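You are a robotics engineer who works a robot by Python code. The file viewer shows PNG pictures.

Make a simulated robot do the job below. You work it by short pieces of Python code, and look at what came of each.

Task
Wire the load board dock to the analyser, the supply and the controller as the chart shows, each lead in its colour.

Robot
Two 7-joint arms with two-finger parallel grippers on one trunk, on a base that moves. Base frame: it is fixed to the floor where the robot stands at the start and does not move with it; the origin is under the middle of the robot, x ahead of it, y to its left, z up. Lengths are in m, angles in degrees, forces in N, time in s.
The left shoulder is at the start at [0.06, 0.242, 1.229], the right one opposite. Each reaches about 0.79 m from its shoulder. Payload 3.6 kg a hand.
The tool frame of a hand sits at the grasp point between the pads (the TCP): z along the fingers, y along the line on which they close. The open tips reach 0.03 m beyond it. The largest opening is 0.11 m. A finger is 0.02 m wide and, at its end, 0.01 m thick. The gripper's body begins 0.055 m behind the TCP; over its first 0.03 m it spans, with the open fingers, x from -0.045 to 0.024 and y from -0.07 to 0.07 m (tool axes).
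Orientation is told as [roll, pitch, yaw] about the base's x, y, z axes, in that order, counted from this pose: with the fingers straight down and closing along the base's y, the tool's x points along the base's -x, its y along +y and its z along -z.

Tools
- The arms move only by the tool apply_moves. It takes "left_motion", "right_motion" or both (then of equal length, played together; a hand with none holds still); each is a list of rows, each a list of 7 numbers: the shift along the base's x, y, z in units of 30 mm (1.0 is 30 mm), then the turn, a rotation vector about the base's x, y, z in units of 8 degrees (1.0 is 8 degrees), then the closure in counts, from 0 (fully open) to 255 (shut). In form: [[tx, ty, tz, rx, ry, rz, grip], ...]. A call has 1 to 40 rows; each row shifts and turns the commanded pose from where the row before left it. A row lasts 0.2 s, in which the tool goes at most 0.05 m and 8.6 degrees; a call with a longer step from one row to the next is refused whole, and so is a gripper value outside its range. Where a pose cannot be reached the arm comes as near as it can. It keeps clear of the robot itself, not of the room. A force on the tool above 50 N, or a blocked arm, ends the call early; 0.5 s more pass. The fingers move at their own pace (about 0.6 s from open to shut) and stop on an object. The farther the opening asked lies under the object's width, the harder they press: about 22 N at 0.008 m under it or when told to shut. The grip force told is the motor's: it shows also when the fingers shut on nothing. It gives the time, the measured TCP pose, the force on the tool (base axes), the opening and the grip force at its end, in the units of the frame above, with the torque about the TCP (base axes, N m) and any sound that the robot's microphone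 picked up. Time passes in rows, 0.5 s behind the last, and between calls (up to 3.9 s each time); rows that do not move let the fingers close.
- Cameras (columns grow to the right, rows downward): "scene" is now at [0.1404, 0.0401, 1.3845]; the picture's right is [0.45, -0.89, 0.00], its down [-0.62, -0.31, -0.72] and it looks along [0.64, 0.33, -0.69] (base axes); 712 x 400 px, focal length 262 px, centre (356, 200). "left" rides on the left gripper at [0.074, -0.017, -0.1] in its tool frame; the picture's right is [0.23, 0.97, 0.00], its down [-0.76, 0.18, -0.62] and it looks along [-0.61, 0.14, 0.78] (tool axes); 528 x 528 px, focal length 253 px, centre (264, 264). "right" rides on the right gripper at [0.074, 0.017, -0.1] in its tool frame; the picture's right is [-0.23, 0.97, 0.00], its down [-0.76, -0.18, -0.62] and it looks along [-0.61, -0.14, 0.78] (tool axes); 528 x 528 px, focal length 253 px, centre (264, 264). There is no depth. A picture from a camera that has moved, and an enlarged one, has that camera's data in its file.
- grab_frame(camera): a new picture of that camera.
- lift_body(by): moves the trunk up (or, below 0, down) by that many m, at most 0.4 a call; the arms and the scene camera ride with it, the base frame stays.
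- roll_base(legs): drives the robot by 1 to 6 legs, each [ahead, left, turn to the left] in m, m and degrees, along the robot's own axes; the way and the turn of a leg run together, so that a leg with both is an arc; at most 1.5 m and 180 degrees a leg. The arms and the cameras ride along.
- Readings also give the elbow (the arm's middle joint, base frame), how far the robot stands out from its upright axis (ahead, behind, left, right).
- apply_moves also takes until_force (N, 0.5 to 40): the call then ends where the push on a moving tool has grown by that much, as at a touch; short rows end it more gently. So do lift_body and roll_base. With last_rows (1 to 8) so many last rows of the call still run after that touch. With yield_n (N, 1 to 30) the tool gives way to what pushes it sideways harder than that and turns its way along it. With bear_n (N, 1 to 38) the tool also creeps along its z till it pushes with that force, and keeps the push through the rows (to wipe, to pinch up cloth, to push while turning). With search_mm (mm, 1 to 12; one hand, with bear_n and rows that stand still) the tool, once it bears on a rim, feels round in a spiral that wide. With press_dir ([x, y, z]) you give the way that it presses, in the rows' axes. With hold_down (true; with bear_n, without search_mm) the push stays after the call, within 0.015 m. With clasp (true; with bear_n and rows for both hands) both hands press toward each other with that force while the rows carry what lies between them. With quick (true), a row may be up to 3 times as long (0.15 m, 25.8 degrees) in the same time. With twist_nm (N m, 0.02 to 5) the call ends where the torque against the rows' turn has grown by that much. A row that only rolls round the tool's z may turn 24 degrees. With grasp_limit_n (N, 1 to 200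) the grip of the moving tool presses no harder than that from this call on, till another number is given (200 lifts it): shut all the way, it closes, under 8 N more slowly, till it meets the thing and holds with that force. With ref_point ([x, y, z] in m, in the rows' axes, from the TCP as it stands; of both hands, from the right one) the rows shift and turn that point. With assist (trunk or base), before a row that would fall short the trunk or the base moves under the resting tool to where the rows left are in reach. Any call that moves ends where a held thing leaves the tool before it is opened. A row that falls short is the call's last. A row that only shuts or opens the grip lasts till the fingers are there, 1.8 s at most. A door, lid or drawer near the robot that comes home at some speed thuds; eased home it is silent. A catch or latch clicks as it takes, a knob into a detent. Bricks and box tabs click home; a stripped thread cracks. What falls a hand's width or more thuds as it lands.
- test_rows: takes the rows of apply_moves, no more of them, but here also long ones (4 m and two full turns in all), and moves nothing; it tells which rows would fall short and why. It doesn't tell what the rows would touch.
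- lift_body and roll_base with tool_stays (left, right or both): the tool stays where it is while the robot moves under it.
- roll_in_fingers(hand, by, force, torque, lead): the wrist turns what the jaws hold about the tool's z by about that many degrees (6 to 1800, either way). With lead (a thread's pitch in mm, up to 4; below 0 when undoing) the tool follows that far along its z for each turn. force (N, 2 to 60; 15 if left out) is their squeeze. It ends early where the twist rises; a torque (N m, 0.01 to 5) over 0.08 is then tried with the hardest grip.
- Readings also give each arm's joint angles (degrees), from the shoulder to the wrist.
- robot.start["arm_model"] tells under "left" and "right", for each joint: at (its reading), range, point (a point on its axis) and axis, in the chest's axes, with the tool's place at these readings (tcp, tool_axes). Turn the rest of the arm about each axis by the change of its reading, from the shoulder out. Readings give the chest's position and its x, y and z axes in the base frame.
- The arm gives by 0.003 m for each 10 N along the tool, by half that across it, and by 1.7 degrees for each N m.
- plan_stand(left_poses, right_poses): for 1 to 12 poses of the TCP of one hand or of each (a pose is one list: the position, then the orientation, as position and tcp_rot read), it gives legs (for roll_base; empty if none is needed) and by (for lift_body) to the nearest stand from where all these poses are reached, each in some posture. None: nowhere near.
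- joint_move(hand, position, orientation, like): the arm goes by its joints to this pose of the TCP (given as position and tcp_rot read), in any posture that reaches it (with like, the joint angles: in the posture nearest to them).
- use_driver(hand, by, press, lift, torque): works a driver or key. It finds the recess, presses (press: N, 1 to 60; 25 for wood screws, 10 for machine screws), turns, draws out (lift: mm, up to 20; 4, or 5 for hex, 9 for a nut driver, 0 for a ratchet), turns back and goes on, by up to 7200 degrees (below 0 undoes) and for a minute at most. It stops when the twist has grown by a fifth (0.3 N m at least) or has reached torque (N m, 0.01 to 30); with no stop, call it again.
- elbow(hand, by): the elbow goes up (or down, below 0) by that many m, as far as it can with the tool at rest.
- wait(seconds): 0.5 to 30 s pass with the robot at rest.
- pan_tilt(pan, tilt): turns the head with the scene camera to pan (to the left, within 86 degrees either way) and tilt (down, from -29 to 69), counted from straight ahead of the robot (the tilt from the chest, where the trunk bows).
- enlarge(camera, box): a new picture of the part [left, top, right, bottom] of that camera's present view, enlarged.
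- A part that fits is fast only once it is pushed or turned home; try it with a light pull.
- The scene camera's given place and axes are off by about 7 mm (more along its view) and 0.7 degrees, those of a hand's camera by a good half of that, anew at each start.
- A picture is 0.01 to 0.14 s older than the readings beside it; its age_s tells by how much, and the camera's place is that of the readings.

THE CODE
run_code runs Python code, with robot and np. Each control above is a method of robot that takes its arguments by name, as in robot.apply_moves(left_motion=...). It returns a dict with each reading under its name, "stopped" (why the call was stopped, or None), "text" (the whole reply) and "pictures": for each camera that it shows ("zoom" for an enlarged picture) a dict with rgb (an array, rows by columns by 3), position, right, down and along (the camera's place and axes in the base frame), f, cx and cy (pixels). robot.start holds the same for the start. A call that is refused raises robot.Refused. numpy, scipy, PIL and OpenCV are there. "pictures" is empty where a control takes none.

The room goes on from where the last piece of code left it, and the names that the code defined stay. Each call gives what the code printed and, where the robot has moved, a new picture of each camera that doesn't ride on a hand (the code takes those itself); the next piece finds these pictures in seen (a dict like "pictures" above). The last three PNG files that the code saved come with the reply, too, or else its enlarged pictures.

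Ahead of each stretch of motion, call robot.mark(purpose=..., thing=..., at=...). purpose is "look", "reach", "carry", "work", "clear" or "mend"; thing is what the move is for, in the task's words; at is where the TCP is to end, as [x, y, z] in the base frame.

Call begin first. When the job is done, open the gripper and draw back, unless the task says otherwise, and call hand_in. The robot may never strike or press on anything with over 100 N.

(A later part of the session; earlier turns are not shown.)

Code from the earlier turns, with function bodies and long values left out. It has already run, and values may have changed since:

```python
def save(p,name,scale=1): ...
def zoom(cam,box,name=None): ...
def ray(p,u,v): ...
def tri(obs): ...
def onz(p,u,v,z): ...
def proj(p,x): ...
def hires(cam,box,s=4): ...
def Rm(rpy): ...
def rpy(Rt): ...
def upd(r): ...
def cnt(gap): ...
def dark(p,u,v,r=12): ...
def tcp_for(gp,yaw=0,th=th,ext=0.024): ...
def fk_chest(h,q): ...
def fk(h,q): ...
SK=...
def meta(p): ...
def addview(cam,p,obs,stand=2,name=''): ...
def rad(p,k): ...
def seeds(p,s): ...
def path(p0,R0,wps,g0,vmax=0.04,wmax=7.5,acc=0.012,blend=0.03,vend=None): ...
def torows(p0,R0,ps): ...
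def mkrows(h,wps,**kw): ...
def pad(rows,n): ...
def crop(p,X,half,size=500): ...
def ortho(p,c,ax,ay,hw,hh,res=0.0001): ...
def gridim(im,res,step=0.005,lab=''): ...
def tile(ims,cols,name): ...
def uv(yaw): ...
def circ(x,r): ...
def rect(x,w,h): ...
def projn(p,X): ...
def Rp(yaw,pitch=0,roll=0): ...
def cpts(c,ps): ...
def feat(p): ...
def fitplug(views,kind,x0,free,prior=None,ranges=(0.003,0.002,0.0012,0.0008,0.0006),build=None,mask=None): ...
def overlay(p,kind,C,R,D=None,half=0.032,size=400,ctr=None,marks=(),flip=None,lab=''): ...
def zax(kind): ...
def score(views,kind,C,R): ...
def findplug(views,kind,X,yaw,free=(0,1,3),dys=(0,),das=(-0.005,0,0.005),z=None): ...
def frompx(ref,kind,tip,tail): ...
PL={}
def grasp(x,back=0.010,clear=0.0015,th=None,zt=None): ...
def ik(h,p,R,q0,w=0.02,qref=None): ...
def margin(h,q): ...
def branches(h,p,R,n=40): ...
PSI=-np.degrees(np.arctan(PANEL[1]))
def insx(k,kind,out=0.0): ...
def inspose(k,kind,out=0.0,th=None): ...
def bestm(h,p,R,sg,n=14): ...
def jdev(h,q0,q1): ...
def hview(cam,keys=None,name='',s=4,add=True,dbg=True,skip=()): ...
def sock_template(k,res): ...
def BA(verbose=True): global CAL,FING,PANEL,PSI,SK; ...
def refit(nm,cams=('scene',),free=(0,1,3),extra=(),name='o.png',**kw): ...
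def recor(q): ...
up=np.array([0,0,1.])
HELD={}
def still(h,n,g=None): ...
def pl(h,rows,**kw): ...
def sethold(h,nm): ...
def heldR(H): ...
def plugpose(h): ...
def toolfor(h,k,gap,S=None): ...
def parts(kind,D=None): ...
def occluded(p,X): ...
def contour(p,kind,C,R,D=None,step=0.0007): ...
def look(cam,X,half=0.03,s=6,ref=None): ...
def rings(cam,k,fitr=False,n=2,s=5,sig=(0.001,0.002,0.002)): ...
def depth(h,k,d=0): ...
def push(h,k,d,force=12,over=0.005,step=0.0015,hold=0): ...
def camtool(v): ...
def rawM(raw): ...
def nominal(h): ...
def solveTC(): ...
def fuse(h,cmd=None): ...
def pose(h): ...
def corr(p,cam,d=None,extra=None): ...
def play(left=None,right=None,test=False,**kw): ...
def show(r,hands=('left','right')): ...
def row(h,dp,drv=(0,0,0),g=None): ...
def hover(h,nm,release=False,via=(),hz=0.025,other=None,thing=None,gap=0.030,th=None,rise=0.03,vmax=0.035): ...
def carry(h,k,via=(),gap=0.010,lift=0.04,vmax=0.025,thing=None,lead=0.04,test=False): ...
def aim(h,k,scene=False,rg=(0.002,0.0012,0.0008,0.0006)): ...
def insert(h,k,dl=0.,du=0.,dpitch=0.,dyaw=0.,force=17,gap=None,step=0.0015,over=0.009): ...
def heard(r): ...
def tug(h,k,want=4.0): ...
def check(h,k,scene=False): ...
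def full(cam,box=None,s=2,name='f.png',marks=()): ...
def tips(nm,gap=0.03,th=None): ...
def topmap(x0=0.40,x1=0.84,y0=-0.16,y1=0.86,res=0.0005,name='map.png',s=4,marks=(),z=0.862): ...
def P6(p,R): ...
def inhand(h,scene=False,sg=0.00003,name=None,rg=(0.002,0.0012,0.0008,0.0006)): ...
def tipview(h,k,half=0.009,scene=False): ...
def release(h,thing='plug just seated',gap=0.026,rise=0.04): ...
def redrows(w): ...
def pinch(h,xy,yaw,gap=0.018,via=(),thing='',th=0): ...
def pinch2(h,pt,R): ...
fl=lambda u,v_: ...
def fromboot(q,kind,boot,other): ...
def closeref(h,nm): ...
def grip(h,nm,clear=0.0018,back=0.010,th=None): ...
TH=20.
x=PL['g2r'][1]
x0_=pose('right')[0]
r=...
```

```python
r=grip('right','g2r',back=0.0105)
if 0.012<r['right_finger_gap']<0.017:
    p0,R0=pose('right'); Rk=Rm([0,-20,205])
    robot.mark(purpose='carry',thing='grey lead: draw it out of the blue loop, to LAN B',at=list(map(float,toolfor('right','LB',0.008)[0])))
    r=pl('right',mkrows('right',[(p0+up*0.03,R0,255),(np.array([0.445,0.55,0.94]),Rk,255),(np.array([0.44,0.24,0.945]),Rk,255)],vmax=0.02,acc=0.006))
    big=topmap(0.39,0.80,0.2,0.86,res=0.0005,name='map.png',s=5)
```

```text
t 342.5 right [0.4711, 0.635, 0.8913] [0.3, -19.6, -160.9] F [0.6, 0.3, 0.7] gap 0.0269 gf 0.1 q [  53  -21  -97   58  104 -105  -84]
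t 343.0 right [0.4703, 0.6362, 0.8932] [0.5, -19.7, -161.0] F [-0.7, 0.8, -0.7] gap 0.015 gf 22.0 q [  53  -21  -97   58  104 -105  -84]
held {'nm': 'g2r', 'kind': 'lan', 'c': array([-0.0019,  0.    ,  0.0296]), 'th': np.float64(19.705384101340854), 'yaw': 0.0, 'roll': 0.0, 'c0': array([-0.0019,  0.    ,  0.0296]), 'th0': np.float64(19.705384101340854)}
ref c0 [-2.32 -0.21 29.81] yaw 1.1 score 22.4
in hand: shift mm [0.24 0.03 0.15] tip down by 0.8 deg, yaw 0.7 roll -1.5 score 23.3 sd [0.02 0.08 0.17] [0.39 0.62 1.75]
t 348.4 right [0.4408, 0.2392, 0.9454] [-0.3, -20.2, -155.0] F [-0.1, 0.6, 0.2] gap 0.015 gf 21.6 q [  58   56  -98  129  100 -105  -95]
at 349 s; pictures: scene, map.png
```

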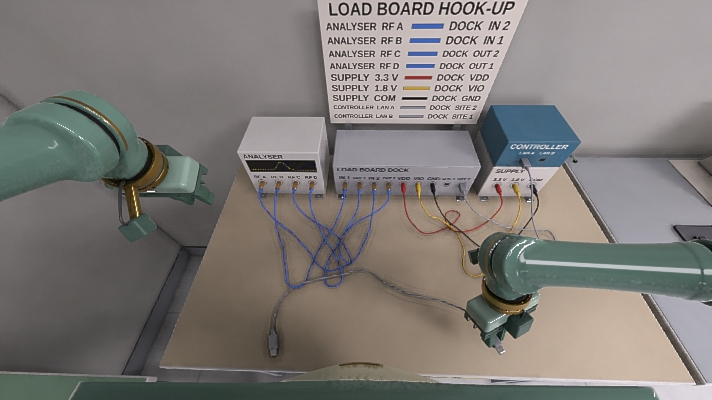

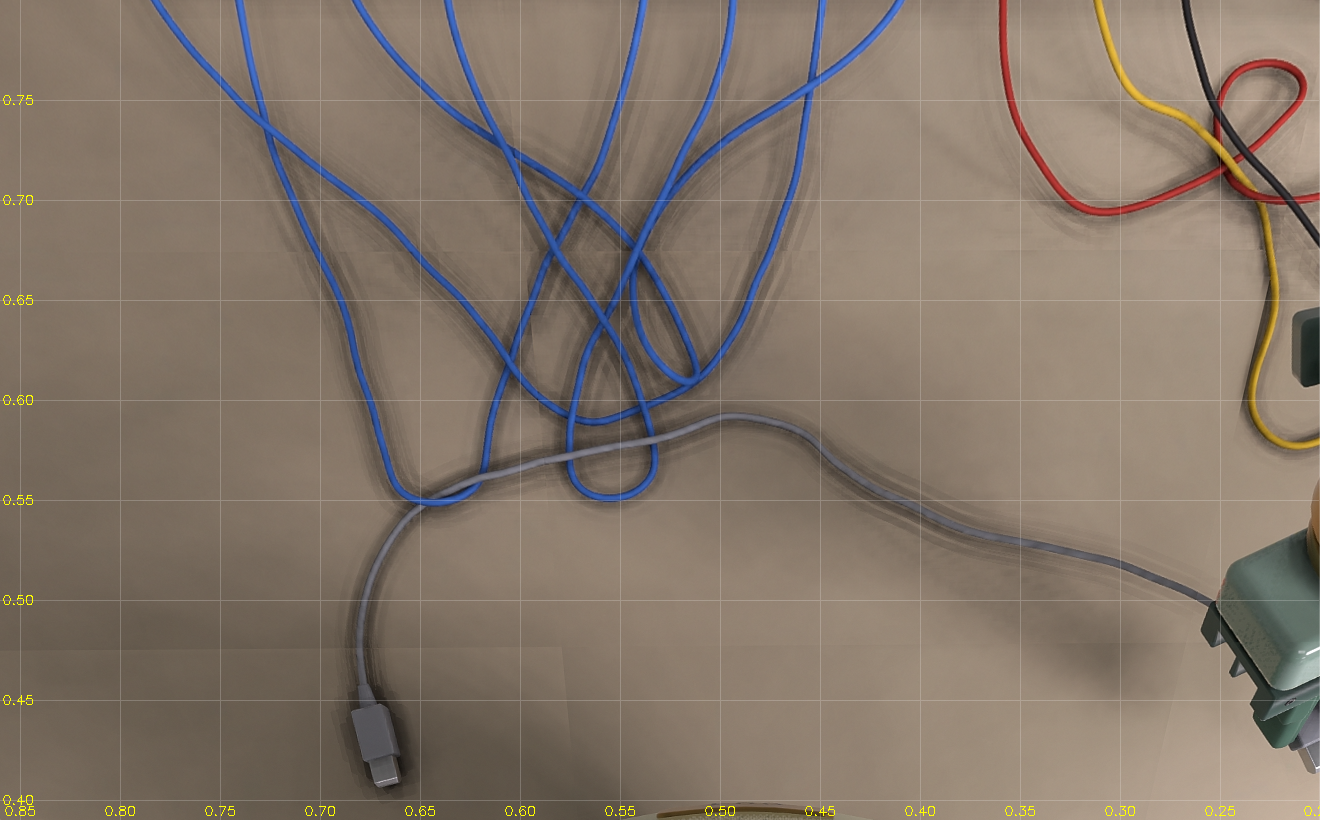

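```python
r=pl('right',[row('right',[0.0003,-0.0045,0.0003])]*40,until_force=3)
big=topmap(0.39,0.80,0.2,0.86,res=0.0005,name='map.png',s=5)
```

```text
t 357.0 right [0.4535, 0.0591, 0.9565] [-0.3, -20.3, -155.1] F [-0.7, -0.2, -0.5] gap 0.015 gf 21.9 q [  56   84  -92  120  100  -94 -136]
at 357 s; pictures: scene, map.png
```

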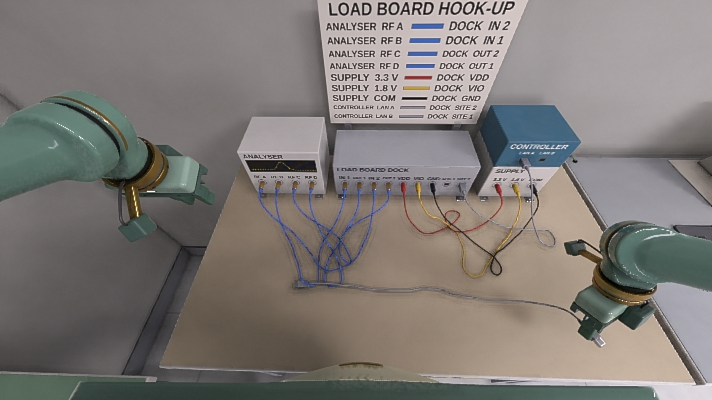

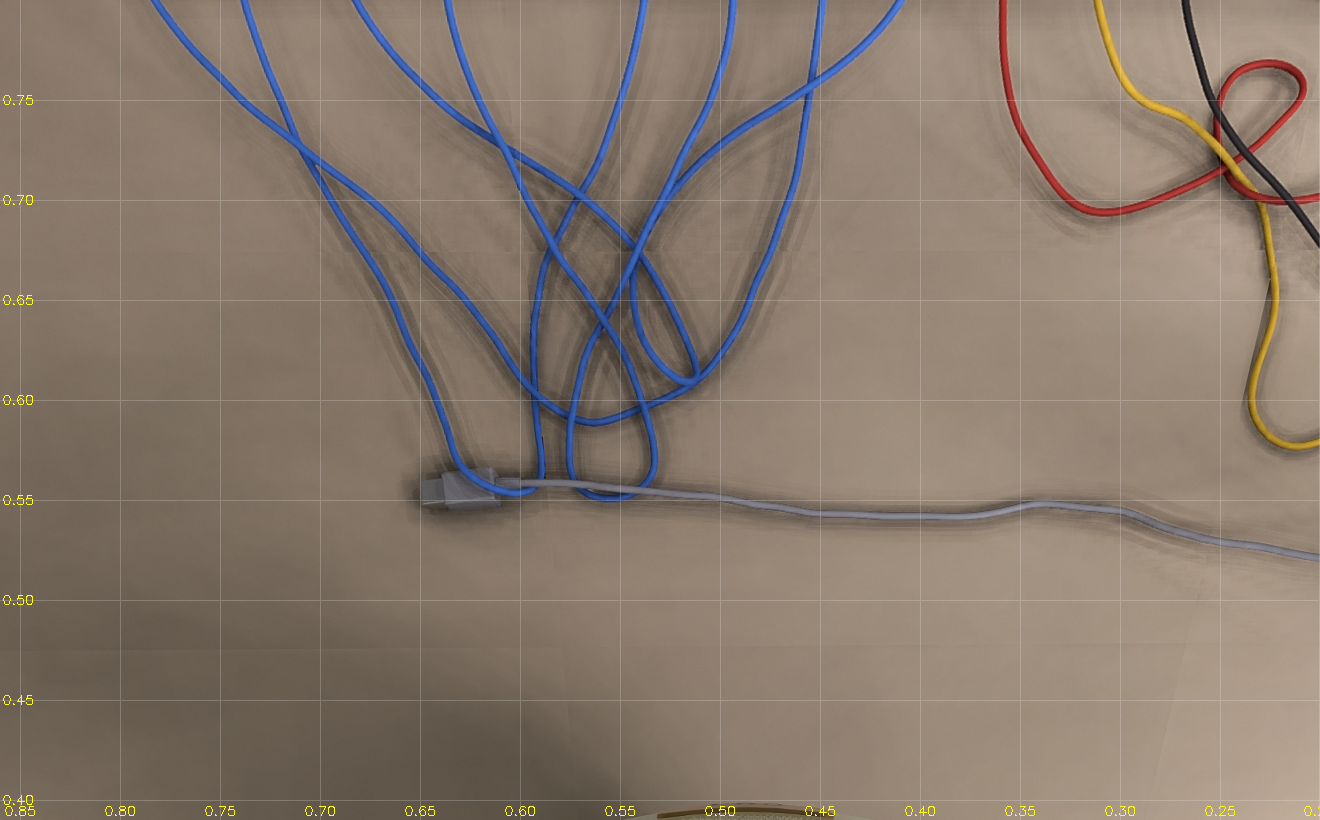

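```python
rows=[row('right',[-0.0003,-0.0045,0.0008],[0,0,-0.6])]*30
t=pl('right',rows,test=True)
if 'every row' in t['text']:
    r=pl('right',rows,until_force=3)
    big=topmap(0.39,0.80,0.2,0.86,res=0.0005,name='map.png',s=5)
```

```text
30 rows: every row is in reach
t 363.3 right [0.4447, -0.0763, 0.9818] [-0.4, -20.1, -173.0] F [0.4, 0.1, -0.1] gap 0.015 gf 22.0 q [  55   94  -88  100  113  -89 -154]
at 364 s; pictures: scene, map.png
```

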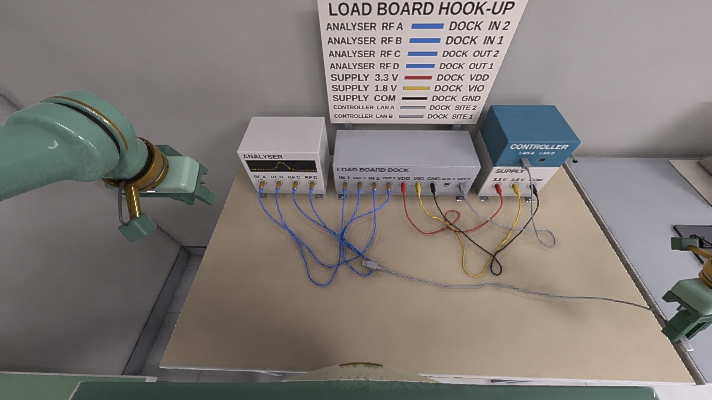

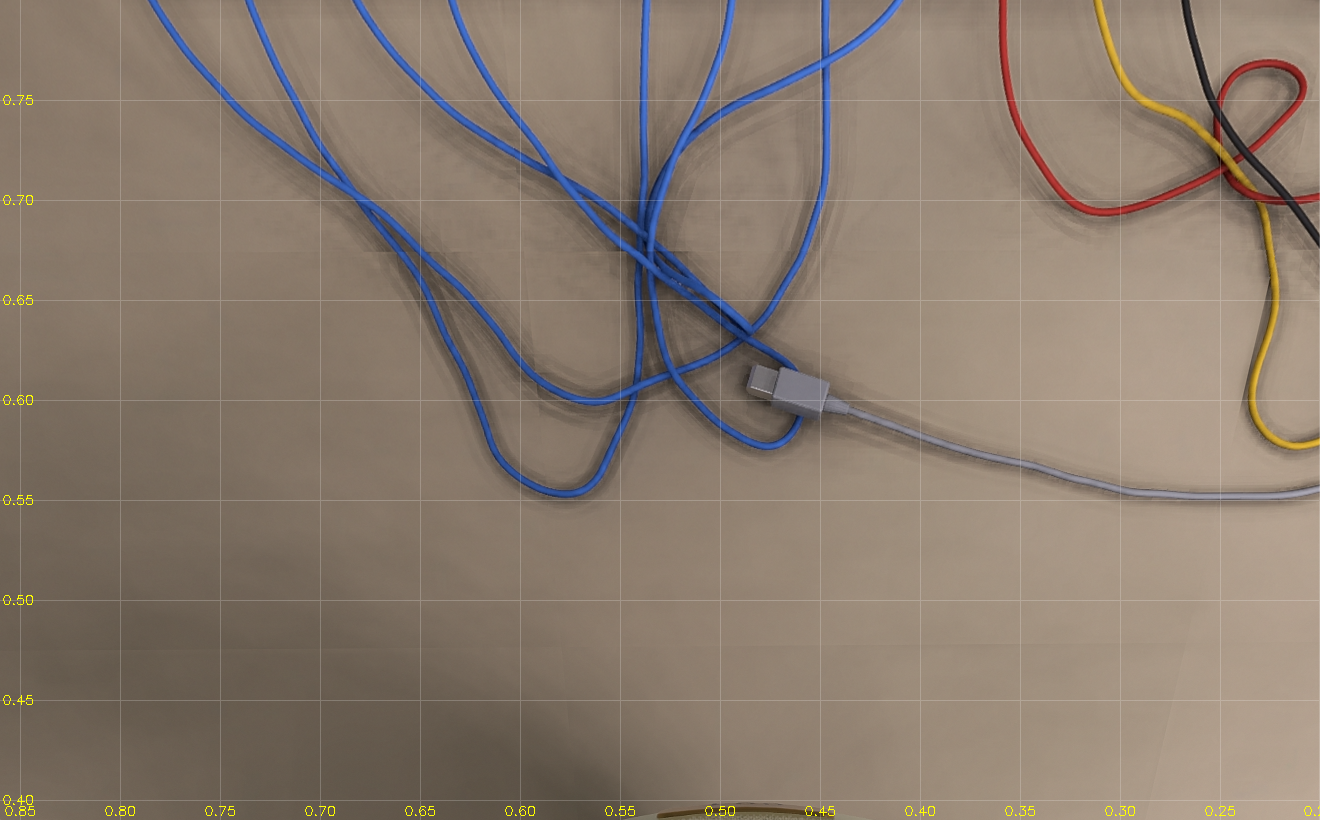

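```python
import inspect
print(pose('right'))
print(HELD['right'])
print(PL.get('g2l'), PL.get('g2r'))
topmap(0.38,0.86,-0.15,0.65,0.0006,'tm.png',None) if False else None
```

```text
(array([ 0.4435, -0.0759,  0.981 ]), array([[ 0.932 ,  0.1207, -0.3418],
       [ 0.1154, -0.9927, -0.0359],
       [-0.3436, -0.006 , -0.9391]]))
{'nm': 'g2r', 'kind': 'lan', 'c': array([-0.0023, -0.0002,  0.0298]), 'th': np.float64(19.705384101340854), 'yaw': 0.0, 'roll': 0.0, 'c0': array([-0.0023, -0.0002,  0.0298]), 'th0': np.float64(19.705384101340854), 'bias': (array([0.0002, 0.    , 0.0002]), np.float64(-0.8415961340300768)), 'refim': array([[[ 67,  79,  63],
        [ 68,  80,  64],
        [ 68,  80,  63],
        ...,
        [ 66,  79,  62],
        [ 66,  79,  62],
        [ 66,  78,  61]],

       [[ 68,  79,  63],
        [ 68,  80,  64],
        [ 66,  78,  61],
        ...,
        [ 66,  79,  62],
        [ 66,  78,  61],
        [ 67,  79,  62]],

       [[ 68,  80,  64],
        [ 68,  80,  62],
        [ 69,  80,  63],
        ...,
        [ 66,  78,  60],
        [ 67,  79,  62],
        [ 67,  79,  62]],

       ...,

       [[158, 136, 115],
        [158, 137, 116],
        [156, 135, 115],
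        ...,
        [107,  92,  77],
        [107,  92,  76],
        [107,  92,  77]],

       [[158, 136, 115],
        [158, 136, 116],
        [158, 136, 116],
        ...,
        [107,  92,  77],
        [106,  92,  77],
        [107,  92,  77]],

       [[159, 136, 116],
        [160, 138, 117],
        [159, 137, 117],
        ...,
        [107,  92,  76],
        [107,  93,  78],
        [107,  93,  77]]], shape=(400, 400, 3), dtype=uint8)}
('lan', array([   0.4358,    0.6694,    0.8653, -148.4361,    0.    ,    0.    ])) ('lan', array([   0.4585,    0.6324,    0.8653, -160.8444,    0.    ,    0.    ]))
at 364 s; pictures: none, as the robot has not moved
```

```python
topmap(0.38,0.86,-0.15,0.65,0.0006,'tm.png',4)
from PIL import Image
im=robot.grab_frame(camera='scene')['pictures']['scene']['rgb']
Image.fromarray(im).resize((1424,800),Image.LANCZOS).save('sc.png')
print(SK['LB'],SK['S1'],SK['LA'],SK['S2'])
```

```text
[0.8194 0.0337 1.012 ] [0.8233 0.2447 0.9139] [0.8202 0.0817 1.0119] [0.8224 0.2037 0.914 ]
at 364 s; pictures: tm.png, sc.png
```

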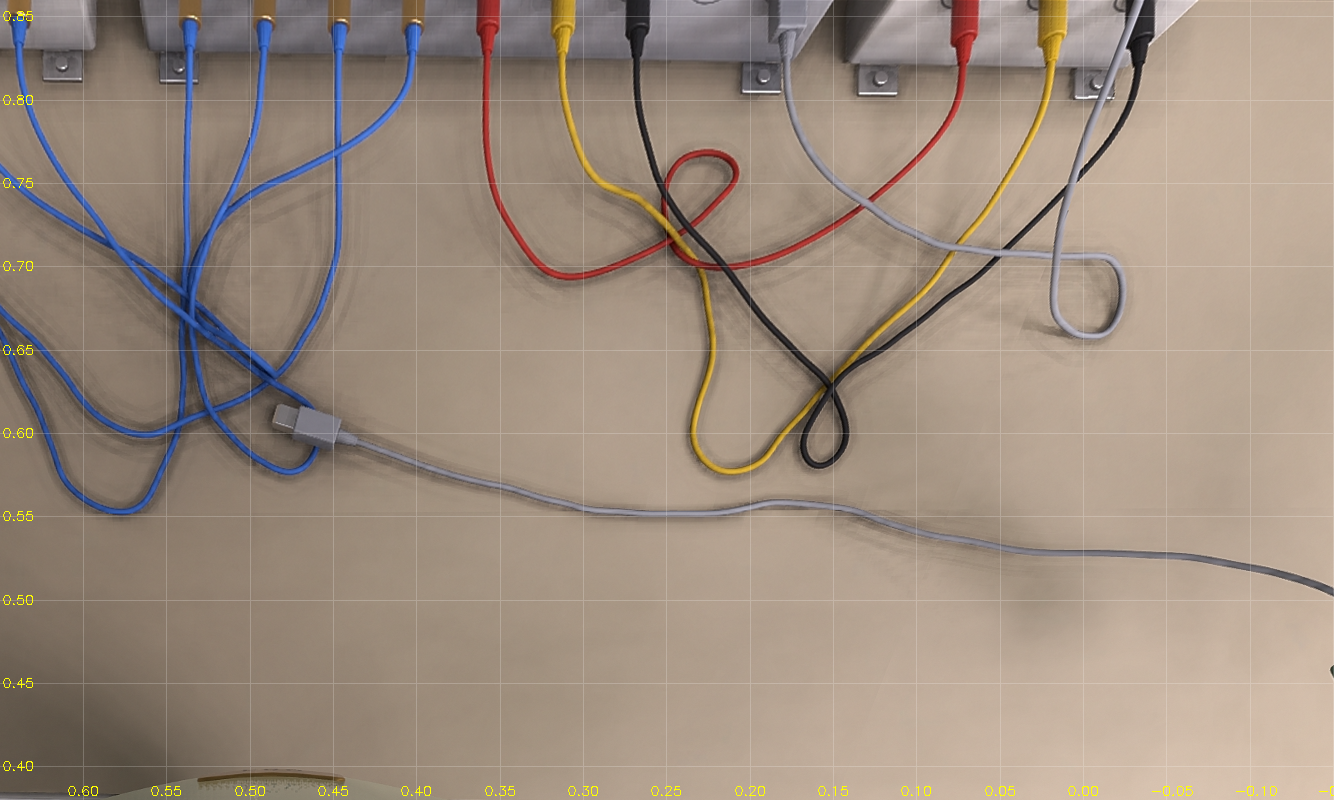

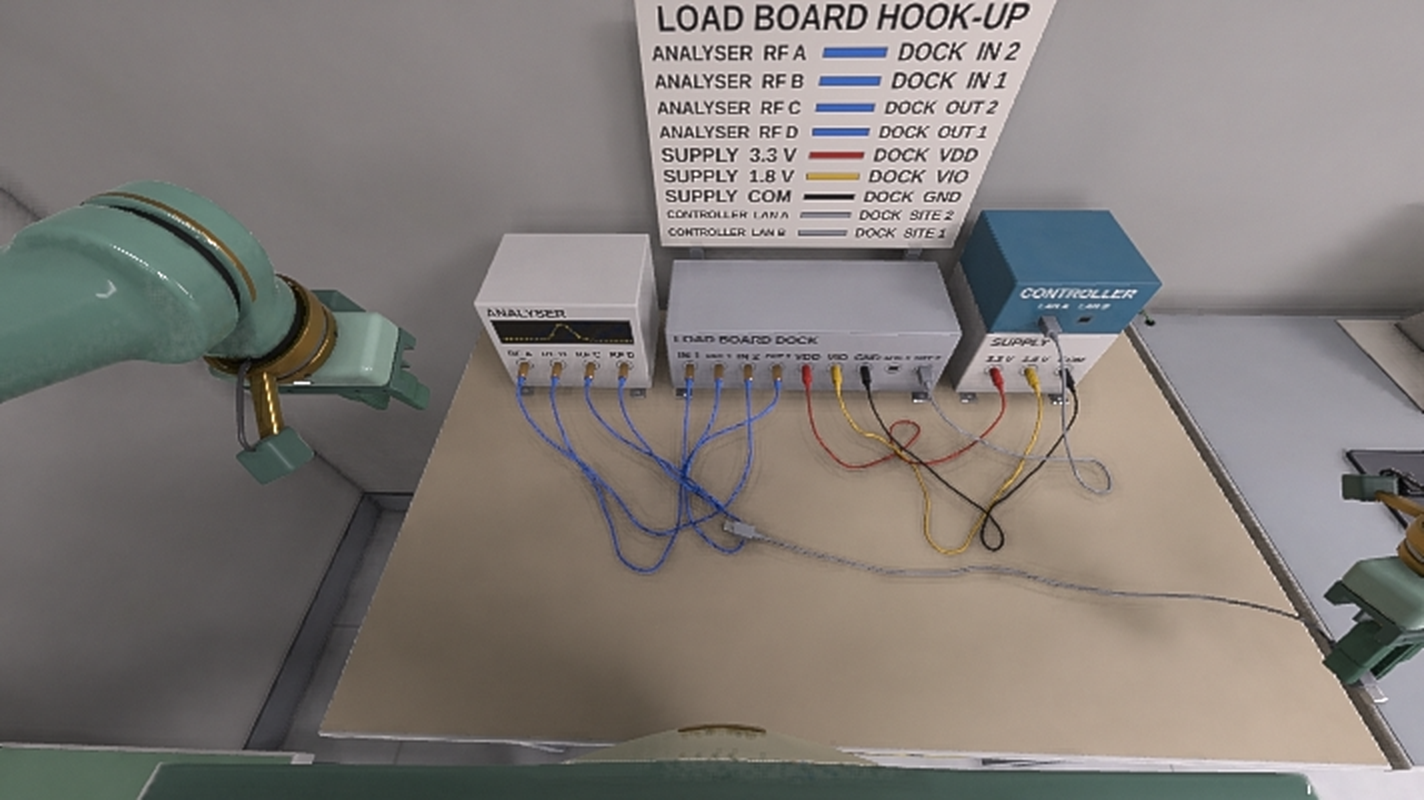

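```python
h='right'
p,R=pose(h)
tgt=np.array([0.452,-0.135,0.978])
rows=mkrows(h,[(tgt,Rm([0,-20,172]),255)],vmax=0.008)
print(len(rows)); print(np.round(rows[0],2),np.round(rows[-1],2))
print(pl(h,rows,test=True))
```

```text
8
[  0.03  -0.21  -0.01  -0.    -0.    -0.2  255.  ] [  0.03  -0.21  -0.01  -0.    -0.    -0.2  255.  ]
8 rows: every row is in reach
{'stopped': None, 'text': 'every row is in reach', 'every row is in reach': '', 'pictures': {}}
at 364 s; pictures: scene
```

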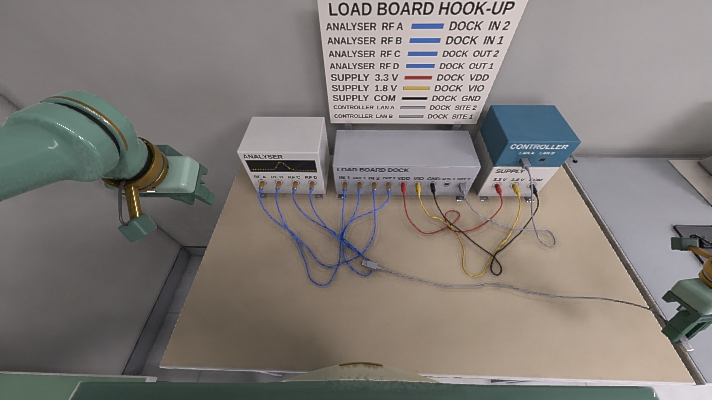

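```python
robot.mark(purpose='carry',thing='second grey lead (drawn clear of the blue leads)',at=[float(v) for v in tgt])
r=pl(h,rows,until_force=3)
print(r['text'][:900])
topmap(0.38,0.86,-0.15,0.65,0.0006,'tm.png',4)
```

```text
t 366.6 right [0.4523, -0.1355, 0.9775] [0.1, -20.2, 172.2] F [1.0, -0.8, -0.6] gap 0.015 gf 22.1 q [  54   91  -87   81  122  -90 -157]
clock: 366.6
left_position: [0.6195, 0.7781, 1.1308]
left_tcp_rot: [0.2, -19.8, 0.0]
left_force: [-0.9, -0.3, -0.6]
left_wrist_torque: [0.01, 0.01, 0.03]
left_finger_gap: 0.0254
left_grip_force: 0.0
left_joint angles: [68.4, 70.8, -67.8, 133.3, 98.2, -102.5, 92.7]
left_elbow: [0.391, 1.0147, 1.29]
right_position: [0.4523, -0.1355, 0.9775]
right_tcp_rot: [0.1, -20.2, 172.2]
right_force: [1.0, -0.8, -0.6]
right_wrist_torque: [0.0, 0.01, 0.02]
right_finger_gap: 0.015
right_grip_force: 22.1
right_joint angles: [54.5, 90.8, -87.0, 81.1, 122.1, -90.0, -156.8]
right_elbow: [0.292, -0.0677, 1.3186]
right joints allow a turn about the tool's z of: [320.0, -10.0]
trunk travel left (down, up): [-0.447, 0.316]
robot x, y, heading: [0.2337, 0.485, 0.2]
stands out: [0.411, 0.304, 0.596, 0.686]
chest position: [0.2481, 0.4857, 1.3324]
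chest axes: [[0.9988, 0.0024, -0.0488], [-0.0024, 1.0, 0.0001], [0.0
at 367 s; pictures: scene, tm.png
```

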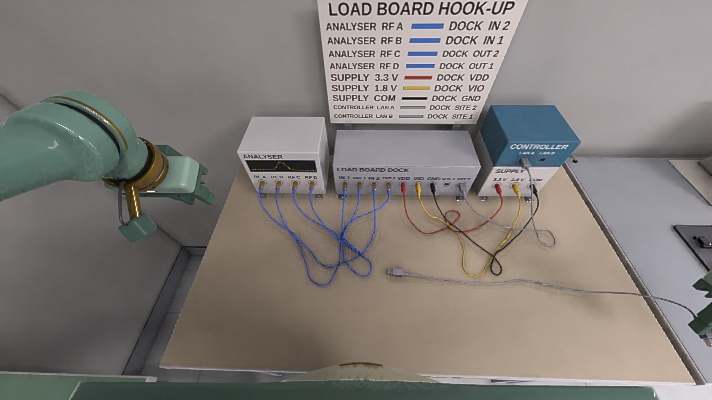

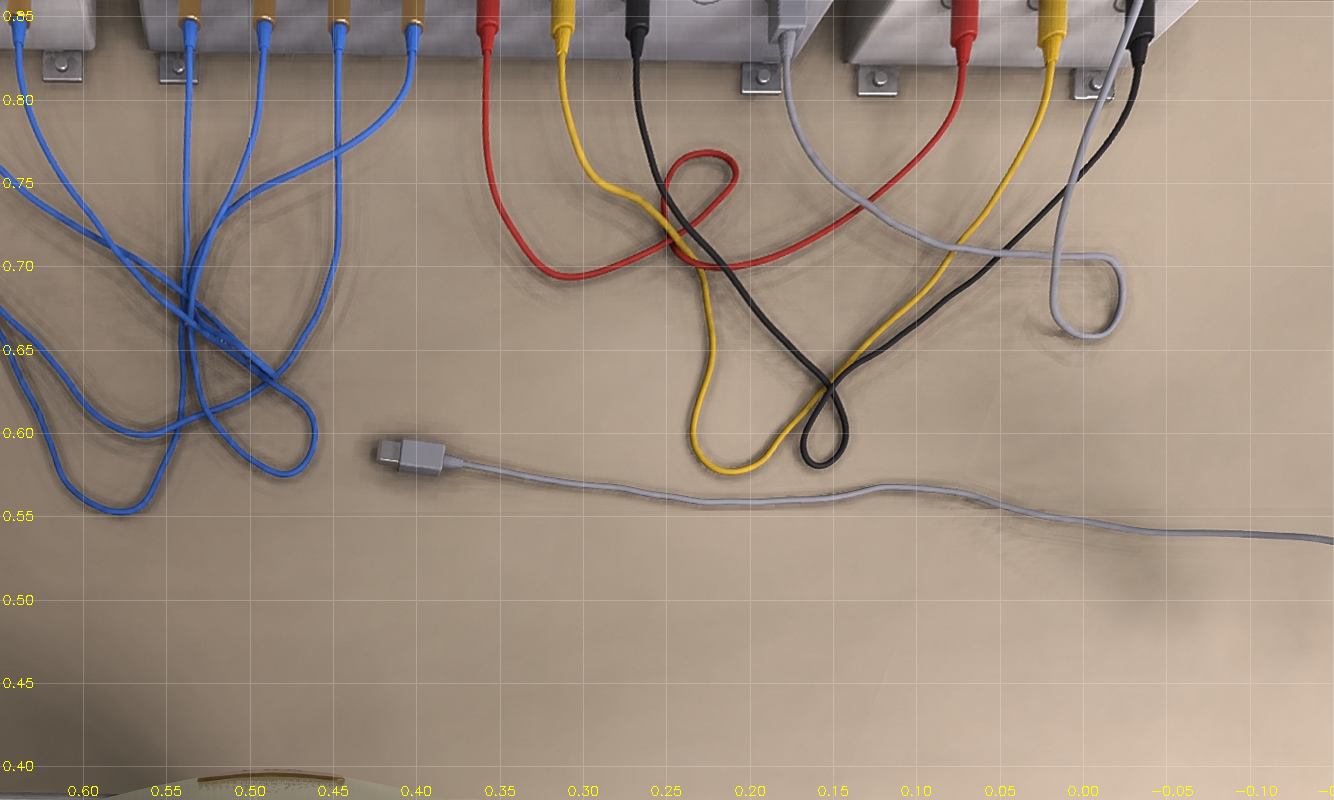

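```python
via=[(np.array([0.52,-0.06,1.005]),Rm([0,-20,125])),(np.array([0.60,0.0,1.03]),Rm([0,-20,60]))]
carry('right','LB',via=via,gap=0.008,lift=0.005,vmax=0.035,test=True)
import dis
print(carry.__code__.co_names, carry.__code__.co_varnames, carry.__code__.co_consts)
```

```text
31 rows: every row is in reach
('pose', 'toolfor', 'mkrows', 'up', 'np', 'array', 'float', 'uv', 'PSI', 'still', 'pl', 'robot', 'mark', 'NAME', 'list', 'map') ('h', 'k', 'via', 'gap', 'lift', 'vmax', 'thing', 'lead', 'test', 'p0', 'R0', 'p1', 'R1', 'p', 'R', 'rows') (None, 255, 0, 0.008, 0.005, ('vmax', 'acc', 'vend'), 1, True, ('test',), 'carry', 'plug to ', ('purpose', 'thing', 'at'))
at 367 s; pictures: scene
```

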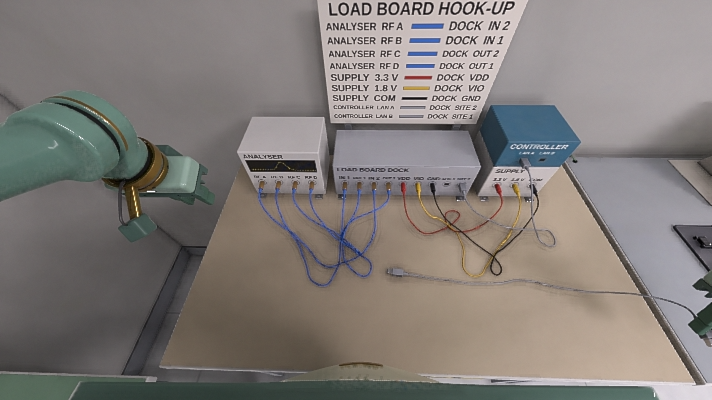

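```python
r=carry('right','LB',via=via,gap=0.008,lift=0.005,vmax=0.035)
print(aim('right','LB'))
tipview('right','LB',half=0.013,scene=True)
topmap(0.38,0.86,-0.15,0.65,0.0006,'tm.png',4)
```

```text
t 373.1 right [0.7739, 0.0334, 1.0366] [0.1, -19.7, -1.2] F [0.0, 0.3, 0.7] gap 0.015 gf 21.7 q [ 73  62 -82  78  96 -70  39]
rings {'LB': 27, 'LA': 44, 'V18': 57, 'COM': 47} shift mm [-0.18 -1.12 -0.55] sd [0.15 0.05 0.13] r 10.88 med 0.20
in hand: shift mm [ 0.24 -0.13  0.12] tip down by 0.4 deg, yaw 0.4 roll 0.0 score 29.7 sd [0.02 0.14 0.08] [0.49 0.45 1.  ]
  less reference: shift [-0.   -0.17 -0.03] tip up -0.4
tip past panel -8.3 of 13.2 mm; left -0.2 up -1.4
  plug pitch -0.5 yaw 0.2
[-0.0083 -0.0002 -0.0014]
at 373 s; pictures: scene, o.png, t.png, tm.png
```

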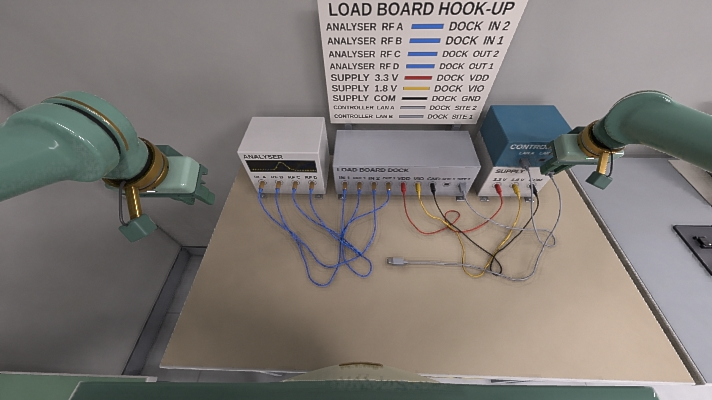

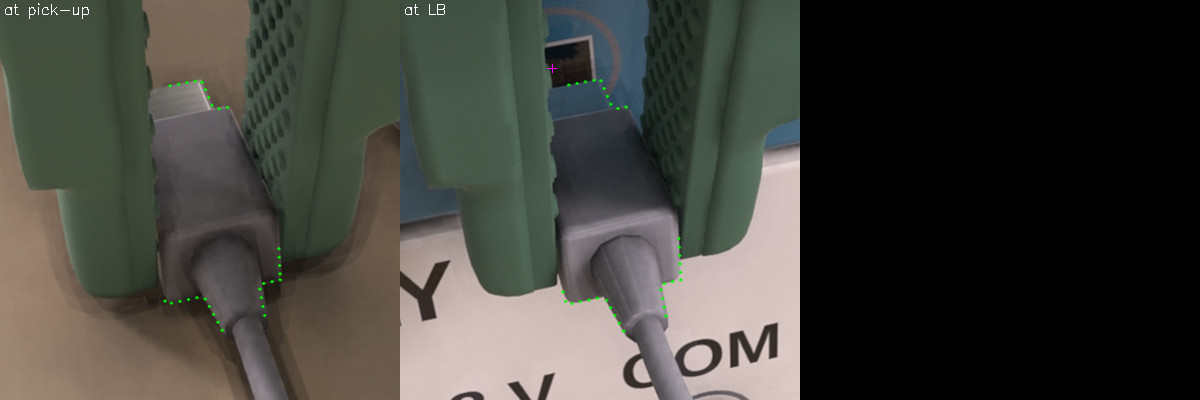

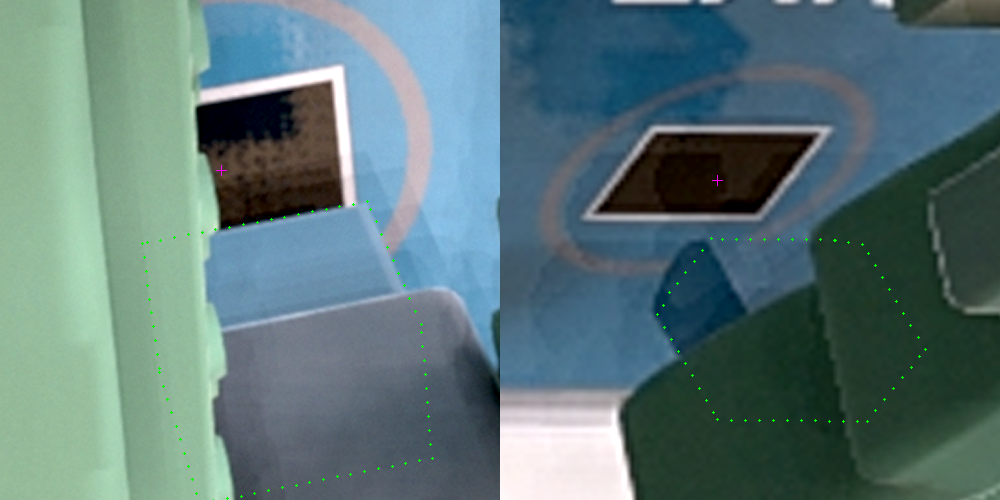

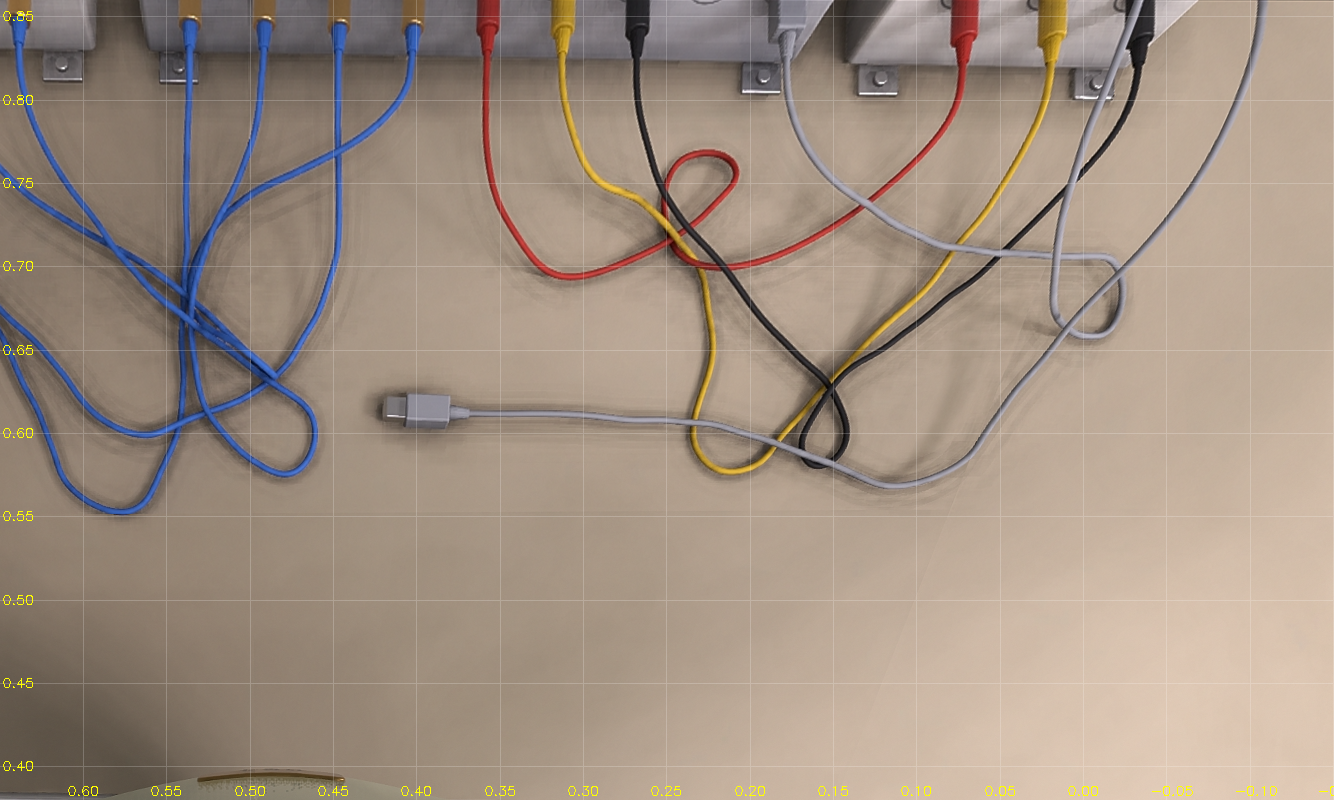

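```python
r=insert('right','LB',dl=0.0002,du=0.0015,force=16)
print(heard(r))
tipview('right','LB',half=0.016,scene=True)
```

```text
t 377.5 right [0.7949, 0.0342, 1.0397] [0.0, -18.9, -1.0] F [-7.0, 0.4, -1.6] gap 0.015 gf 22.1 q [ 74  57 -82  70  98 -72  36]
  > heard: snap
  > stopped in row 20 (right hand): the force on the tool changed by as much as was asked; the commanded pose now lies on the row's line, as far along as the tool got
20 rows
['heard: snap']
at 378 s; pictures: scene, t.png
```

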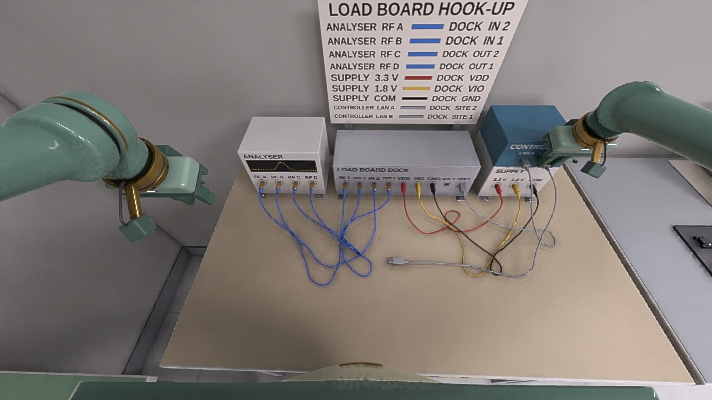

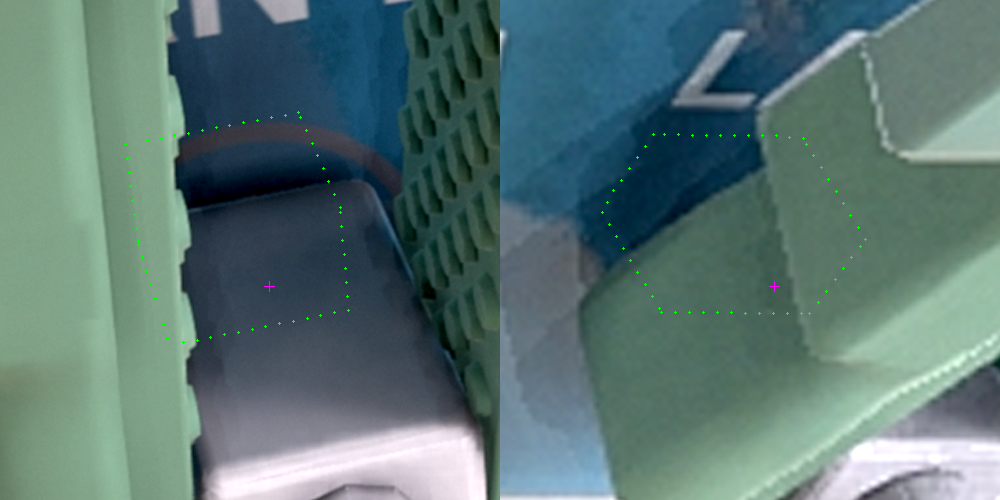

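```python
r=tug('right','LB',5.0)
PL['g2l']=('lan',np.array([0.6135,0.397,0.8653,89.0,0,0]))
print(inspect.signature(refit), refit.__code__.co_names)
print(refit('g2l',cams=('scene',),name='o.png'))
print(PL['g2l'])
topmap(0.57,0.66,0.33,0.45,0.0001,'tm.png',6)
```

```text
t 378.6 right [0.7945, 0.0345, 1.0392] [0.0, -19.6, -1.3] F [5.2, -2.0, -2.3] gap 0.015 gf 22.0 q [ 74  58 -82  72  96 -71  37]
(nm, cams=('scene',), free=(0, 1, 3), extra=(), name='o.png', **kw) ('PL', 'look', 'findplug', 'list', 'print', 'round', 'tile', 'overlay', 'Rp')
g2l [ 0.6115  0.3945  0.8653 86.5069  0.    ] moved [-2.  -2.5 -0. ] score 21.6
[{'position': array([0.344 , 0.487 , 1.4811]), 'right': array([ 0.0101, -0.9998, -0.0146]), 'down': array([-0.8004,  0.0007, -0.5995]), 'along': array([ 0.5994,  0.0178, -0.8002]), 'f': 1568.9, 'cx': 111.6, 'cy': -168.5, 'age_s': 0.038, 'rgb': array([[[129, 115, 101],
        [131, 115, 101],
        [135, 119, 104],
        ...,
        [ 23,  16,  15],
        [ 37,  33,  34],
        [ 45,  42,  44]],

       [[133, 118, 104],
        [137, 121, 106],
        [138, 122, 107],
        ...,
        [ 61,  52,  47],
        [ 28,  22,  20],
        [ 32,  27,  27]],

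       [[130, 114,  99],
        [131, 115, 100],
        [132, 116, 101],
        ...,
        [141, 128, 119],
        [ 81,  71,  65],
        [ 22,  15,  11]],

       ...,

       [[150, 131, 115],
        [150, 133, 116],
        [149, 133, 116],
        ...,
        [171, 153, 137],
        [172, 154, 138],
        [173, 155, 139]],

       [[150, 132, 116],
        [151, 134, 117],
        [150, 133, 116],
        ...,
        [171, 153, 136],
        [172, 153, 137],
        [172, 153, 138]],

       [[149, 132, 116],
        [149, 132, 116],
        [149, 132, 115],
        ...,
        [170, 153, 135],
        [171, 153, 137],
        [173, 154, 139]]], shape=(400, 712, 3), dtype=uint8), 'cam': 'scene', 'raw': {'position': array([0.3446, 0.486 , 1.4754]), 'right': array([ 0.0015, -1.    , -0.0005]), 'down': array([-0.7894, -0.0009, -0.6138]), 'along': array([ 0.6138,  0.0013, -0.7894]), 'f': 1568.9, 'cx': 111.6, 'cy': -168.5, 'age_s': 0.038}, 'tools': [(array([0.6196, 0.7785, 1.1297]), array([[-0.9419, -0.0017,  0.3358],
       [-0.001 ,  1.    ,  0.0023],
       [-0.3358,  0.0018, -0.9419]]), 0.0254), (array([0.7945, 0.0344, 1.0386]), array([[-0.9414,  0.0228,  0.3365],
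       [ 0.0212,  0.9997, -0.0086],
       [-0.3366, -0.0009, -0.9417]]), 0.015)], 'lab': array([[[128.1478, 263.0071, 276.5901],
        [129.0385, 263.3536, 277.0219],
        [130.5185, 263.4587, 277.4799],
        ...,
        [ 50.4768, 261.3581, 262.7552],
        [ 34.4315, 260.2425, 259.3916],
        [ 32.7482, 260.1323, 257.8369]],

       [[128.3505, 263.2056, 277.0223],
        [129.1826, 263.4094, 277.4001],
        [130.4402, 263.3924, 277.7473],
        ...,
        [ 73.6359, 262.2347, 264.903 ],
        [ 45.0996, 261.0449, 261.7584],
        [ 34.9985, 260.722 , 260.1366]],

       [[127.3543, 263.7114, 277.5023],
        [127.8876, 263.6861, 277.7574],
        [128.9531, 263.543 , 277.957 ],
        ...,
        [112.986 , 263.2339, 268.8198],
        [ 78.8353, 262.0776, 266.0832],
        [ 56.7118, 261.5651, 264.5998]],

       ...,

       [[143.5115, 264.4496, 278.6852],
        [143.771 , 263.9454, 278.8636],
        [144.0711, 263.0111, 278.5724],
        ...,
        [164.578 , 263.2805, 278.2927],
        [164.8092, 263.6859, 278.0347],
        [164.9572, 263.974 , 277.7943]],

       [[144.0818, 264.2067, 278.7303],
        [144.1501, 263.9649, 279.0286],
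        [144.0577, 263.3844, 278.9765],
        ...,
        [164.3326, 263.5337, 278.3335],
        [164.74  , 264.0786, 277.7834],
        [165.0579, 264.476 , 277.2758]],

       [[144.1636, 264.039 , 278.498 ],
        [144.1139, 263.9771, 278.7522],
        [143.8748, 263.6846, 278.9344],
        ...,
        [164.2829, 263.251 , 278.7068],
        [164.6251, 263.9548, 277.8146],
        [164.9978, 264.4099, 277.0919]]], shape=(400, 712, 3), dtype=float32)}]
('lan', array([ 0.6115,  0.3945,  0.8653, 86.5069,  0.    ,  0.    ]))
at 379 s; pictures: scene, o.png, tm.png
```

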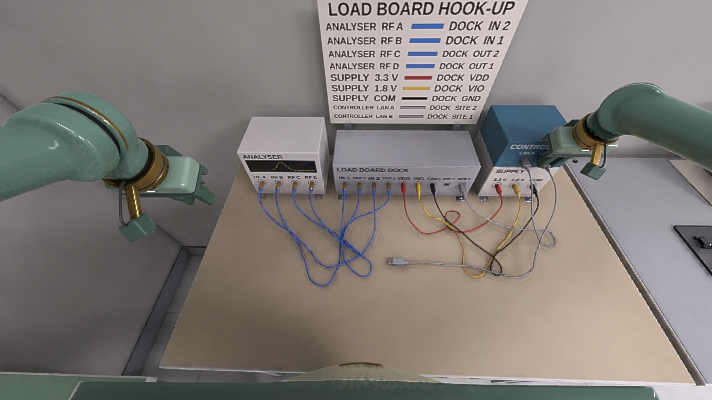

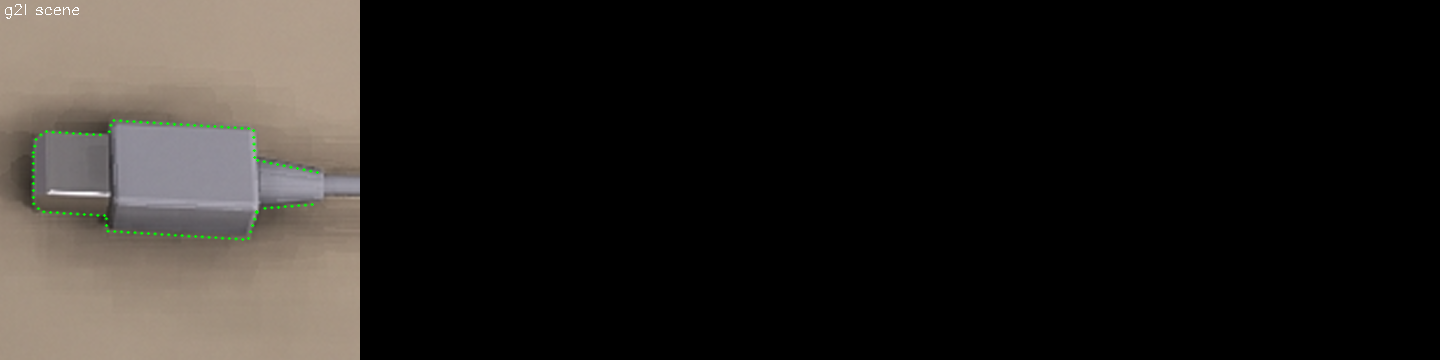

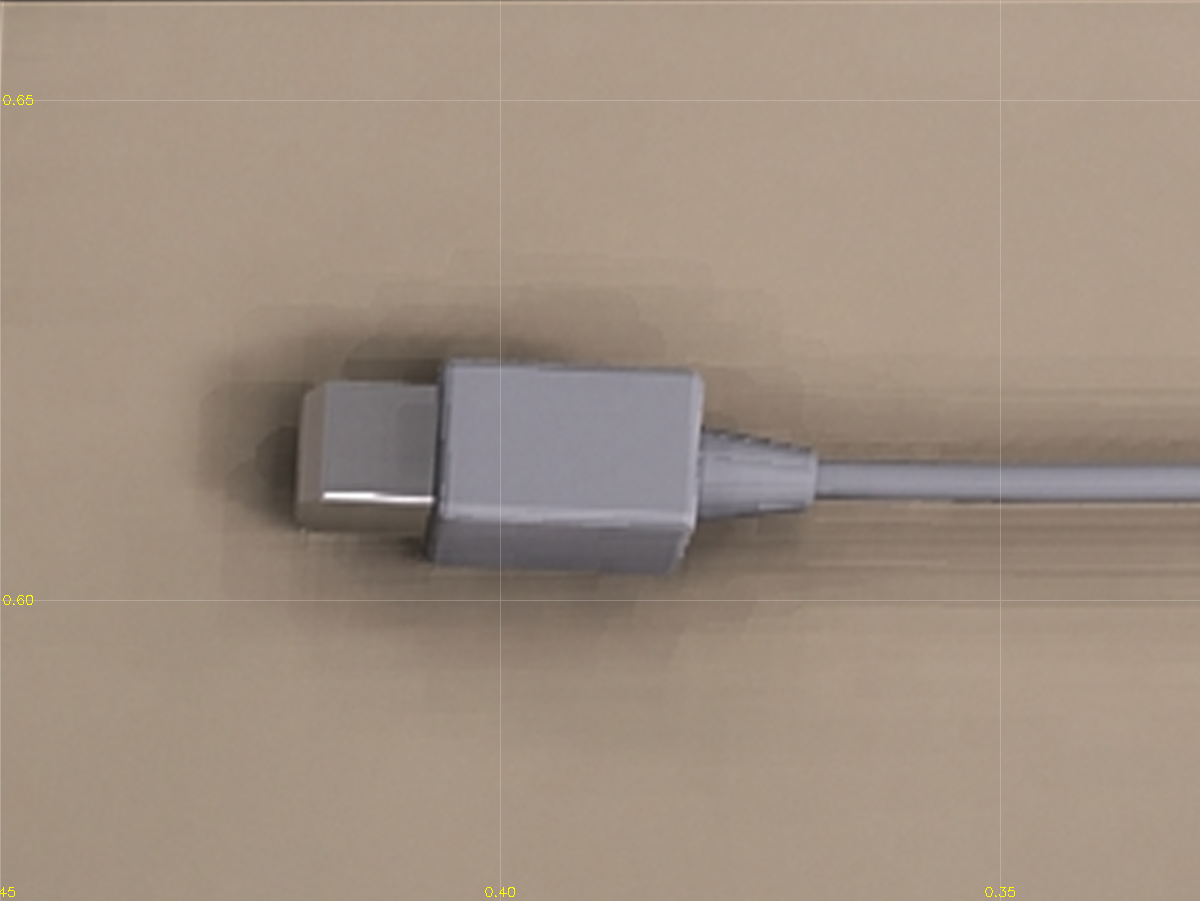

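```python
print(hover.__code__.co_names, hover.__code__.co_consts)
p,R=pose('right')
g=grasp(PL['g2l'][1],back=0.011)
print(g)
via=[(np.array([0.70,0.13,1.085]),Rm([0,-20,25]))]
rows=mkrows('right',[(p+np.array([-0.012,0,0.04]),R,200),(via[0][0],via[0][1],200),(g[0]+np.array([0,0,0.03]),g[1],200)],vmax=0.035)
_=pl('right',rows,test=True)
```

```text
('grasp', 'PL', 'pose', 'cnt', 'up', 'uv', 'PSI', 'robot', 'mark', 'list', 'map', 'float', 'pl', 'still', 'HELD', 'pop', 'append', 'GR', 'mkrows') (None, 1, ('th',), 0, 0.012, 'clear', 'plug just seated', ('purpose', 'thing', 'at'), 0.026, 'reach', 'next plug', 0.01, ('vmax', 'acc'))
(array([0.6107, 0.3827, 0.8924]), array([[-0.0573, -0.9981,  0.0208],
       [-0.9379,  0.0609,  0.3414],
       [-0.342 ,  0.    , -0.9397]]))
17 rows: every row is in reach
at 379 s; pictures: scene
```

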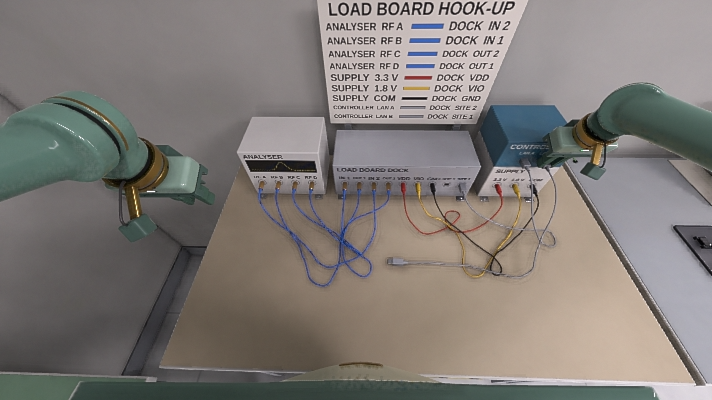

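```python
r=hover('right','g2l',release=True,via=via,thing='second grey lead, other plug',gap=0.030,rise=0.04,vmax=0.035)
_=refit('g2l',cams=('right',),name='o.png')
```

```text
t 379.6 right [0.7959, 0.0337, 1.0393] [0.0, -19.6, -1.3] F [0.1, 0.4, 0.1] gap 0.026 gf 0.1 q [ 74  58 -81  72  97 -71  37]
t 383.4 right [0.6082, 0.3834, 0.9197] [0.2, -20.0, 86.5] F [0.1, 0.7, -0.8] gap 0.0297 gf 0.1 q [ 58  39 -90 104  83 -66  -2]
g2l [ 0.6108  0.396   0.8653 87.4029  0.    ] moved [-0.7  1.5  0. ] score 23.6
at 383 s; pictures: scene, o.png
```

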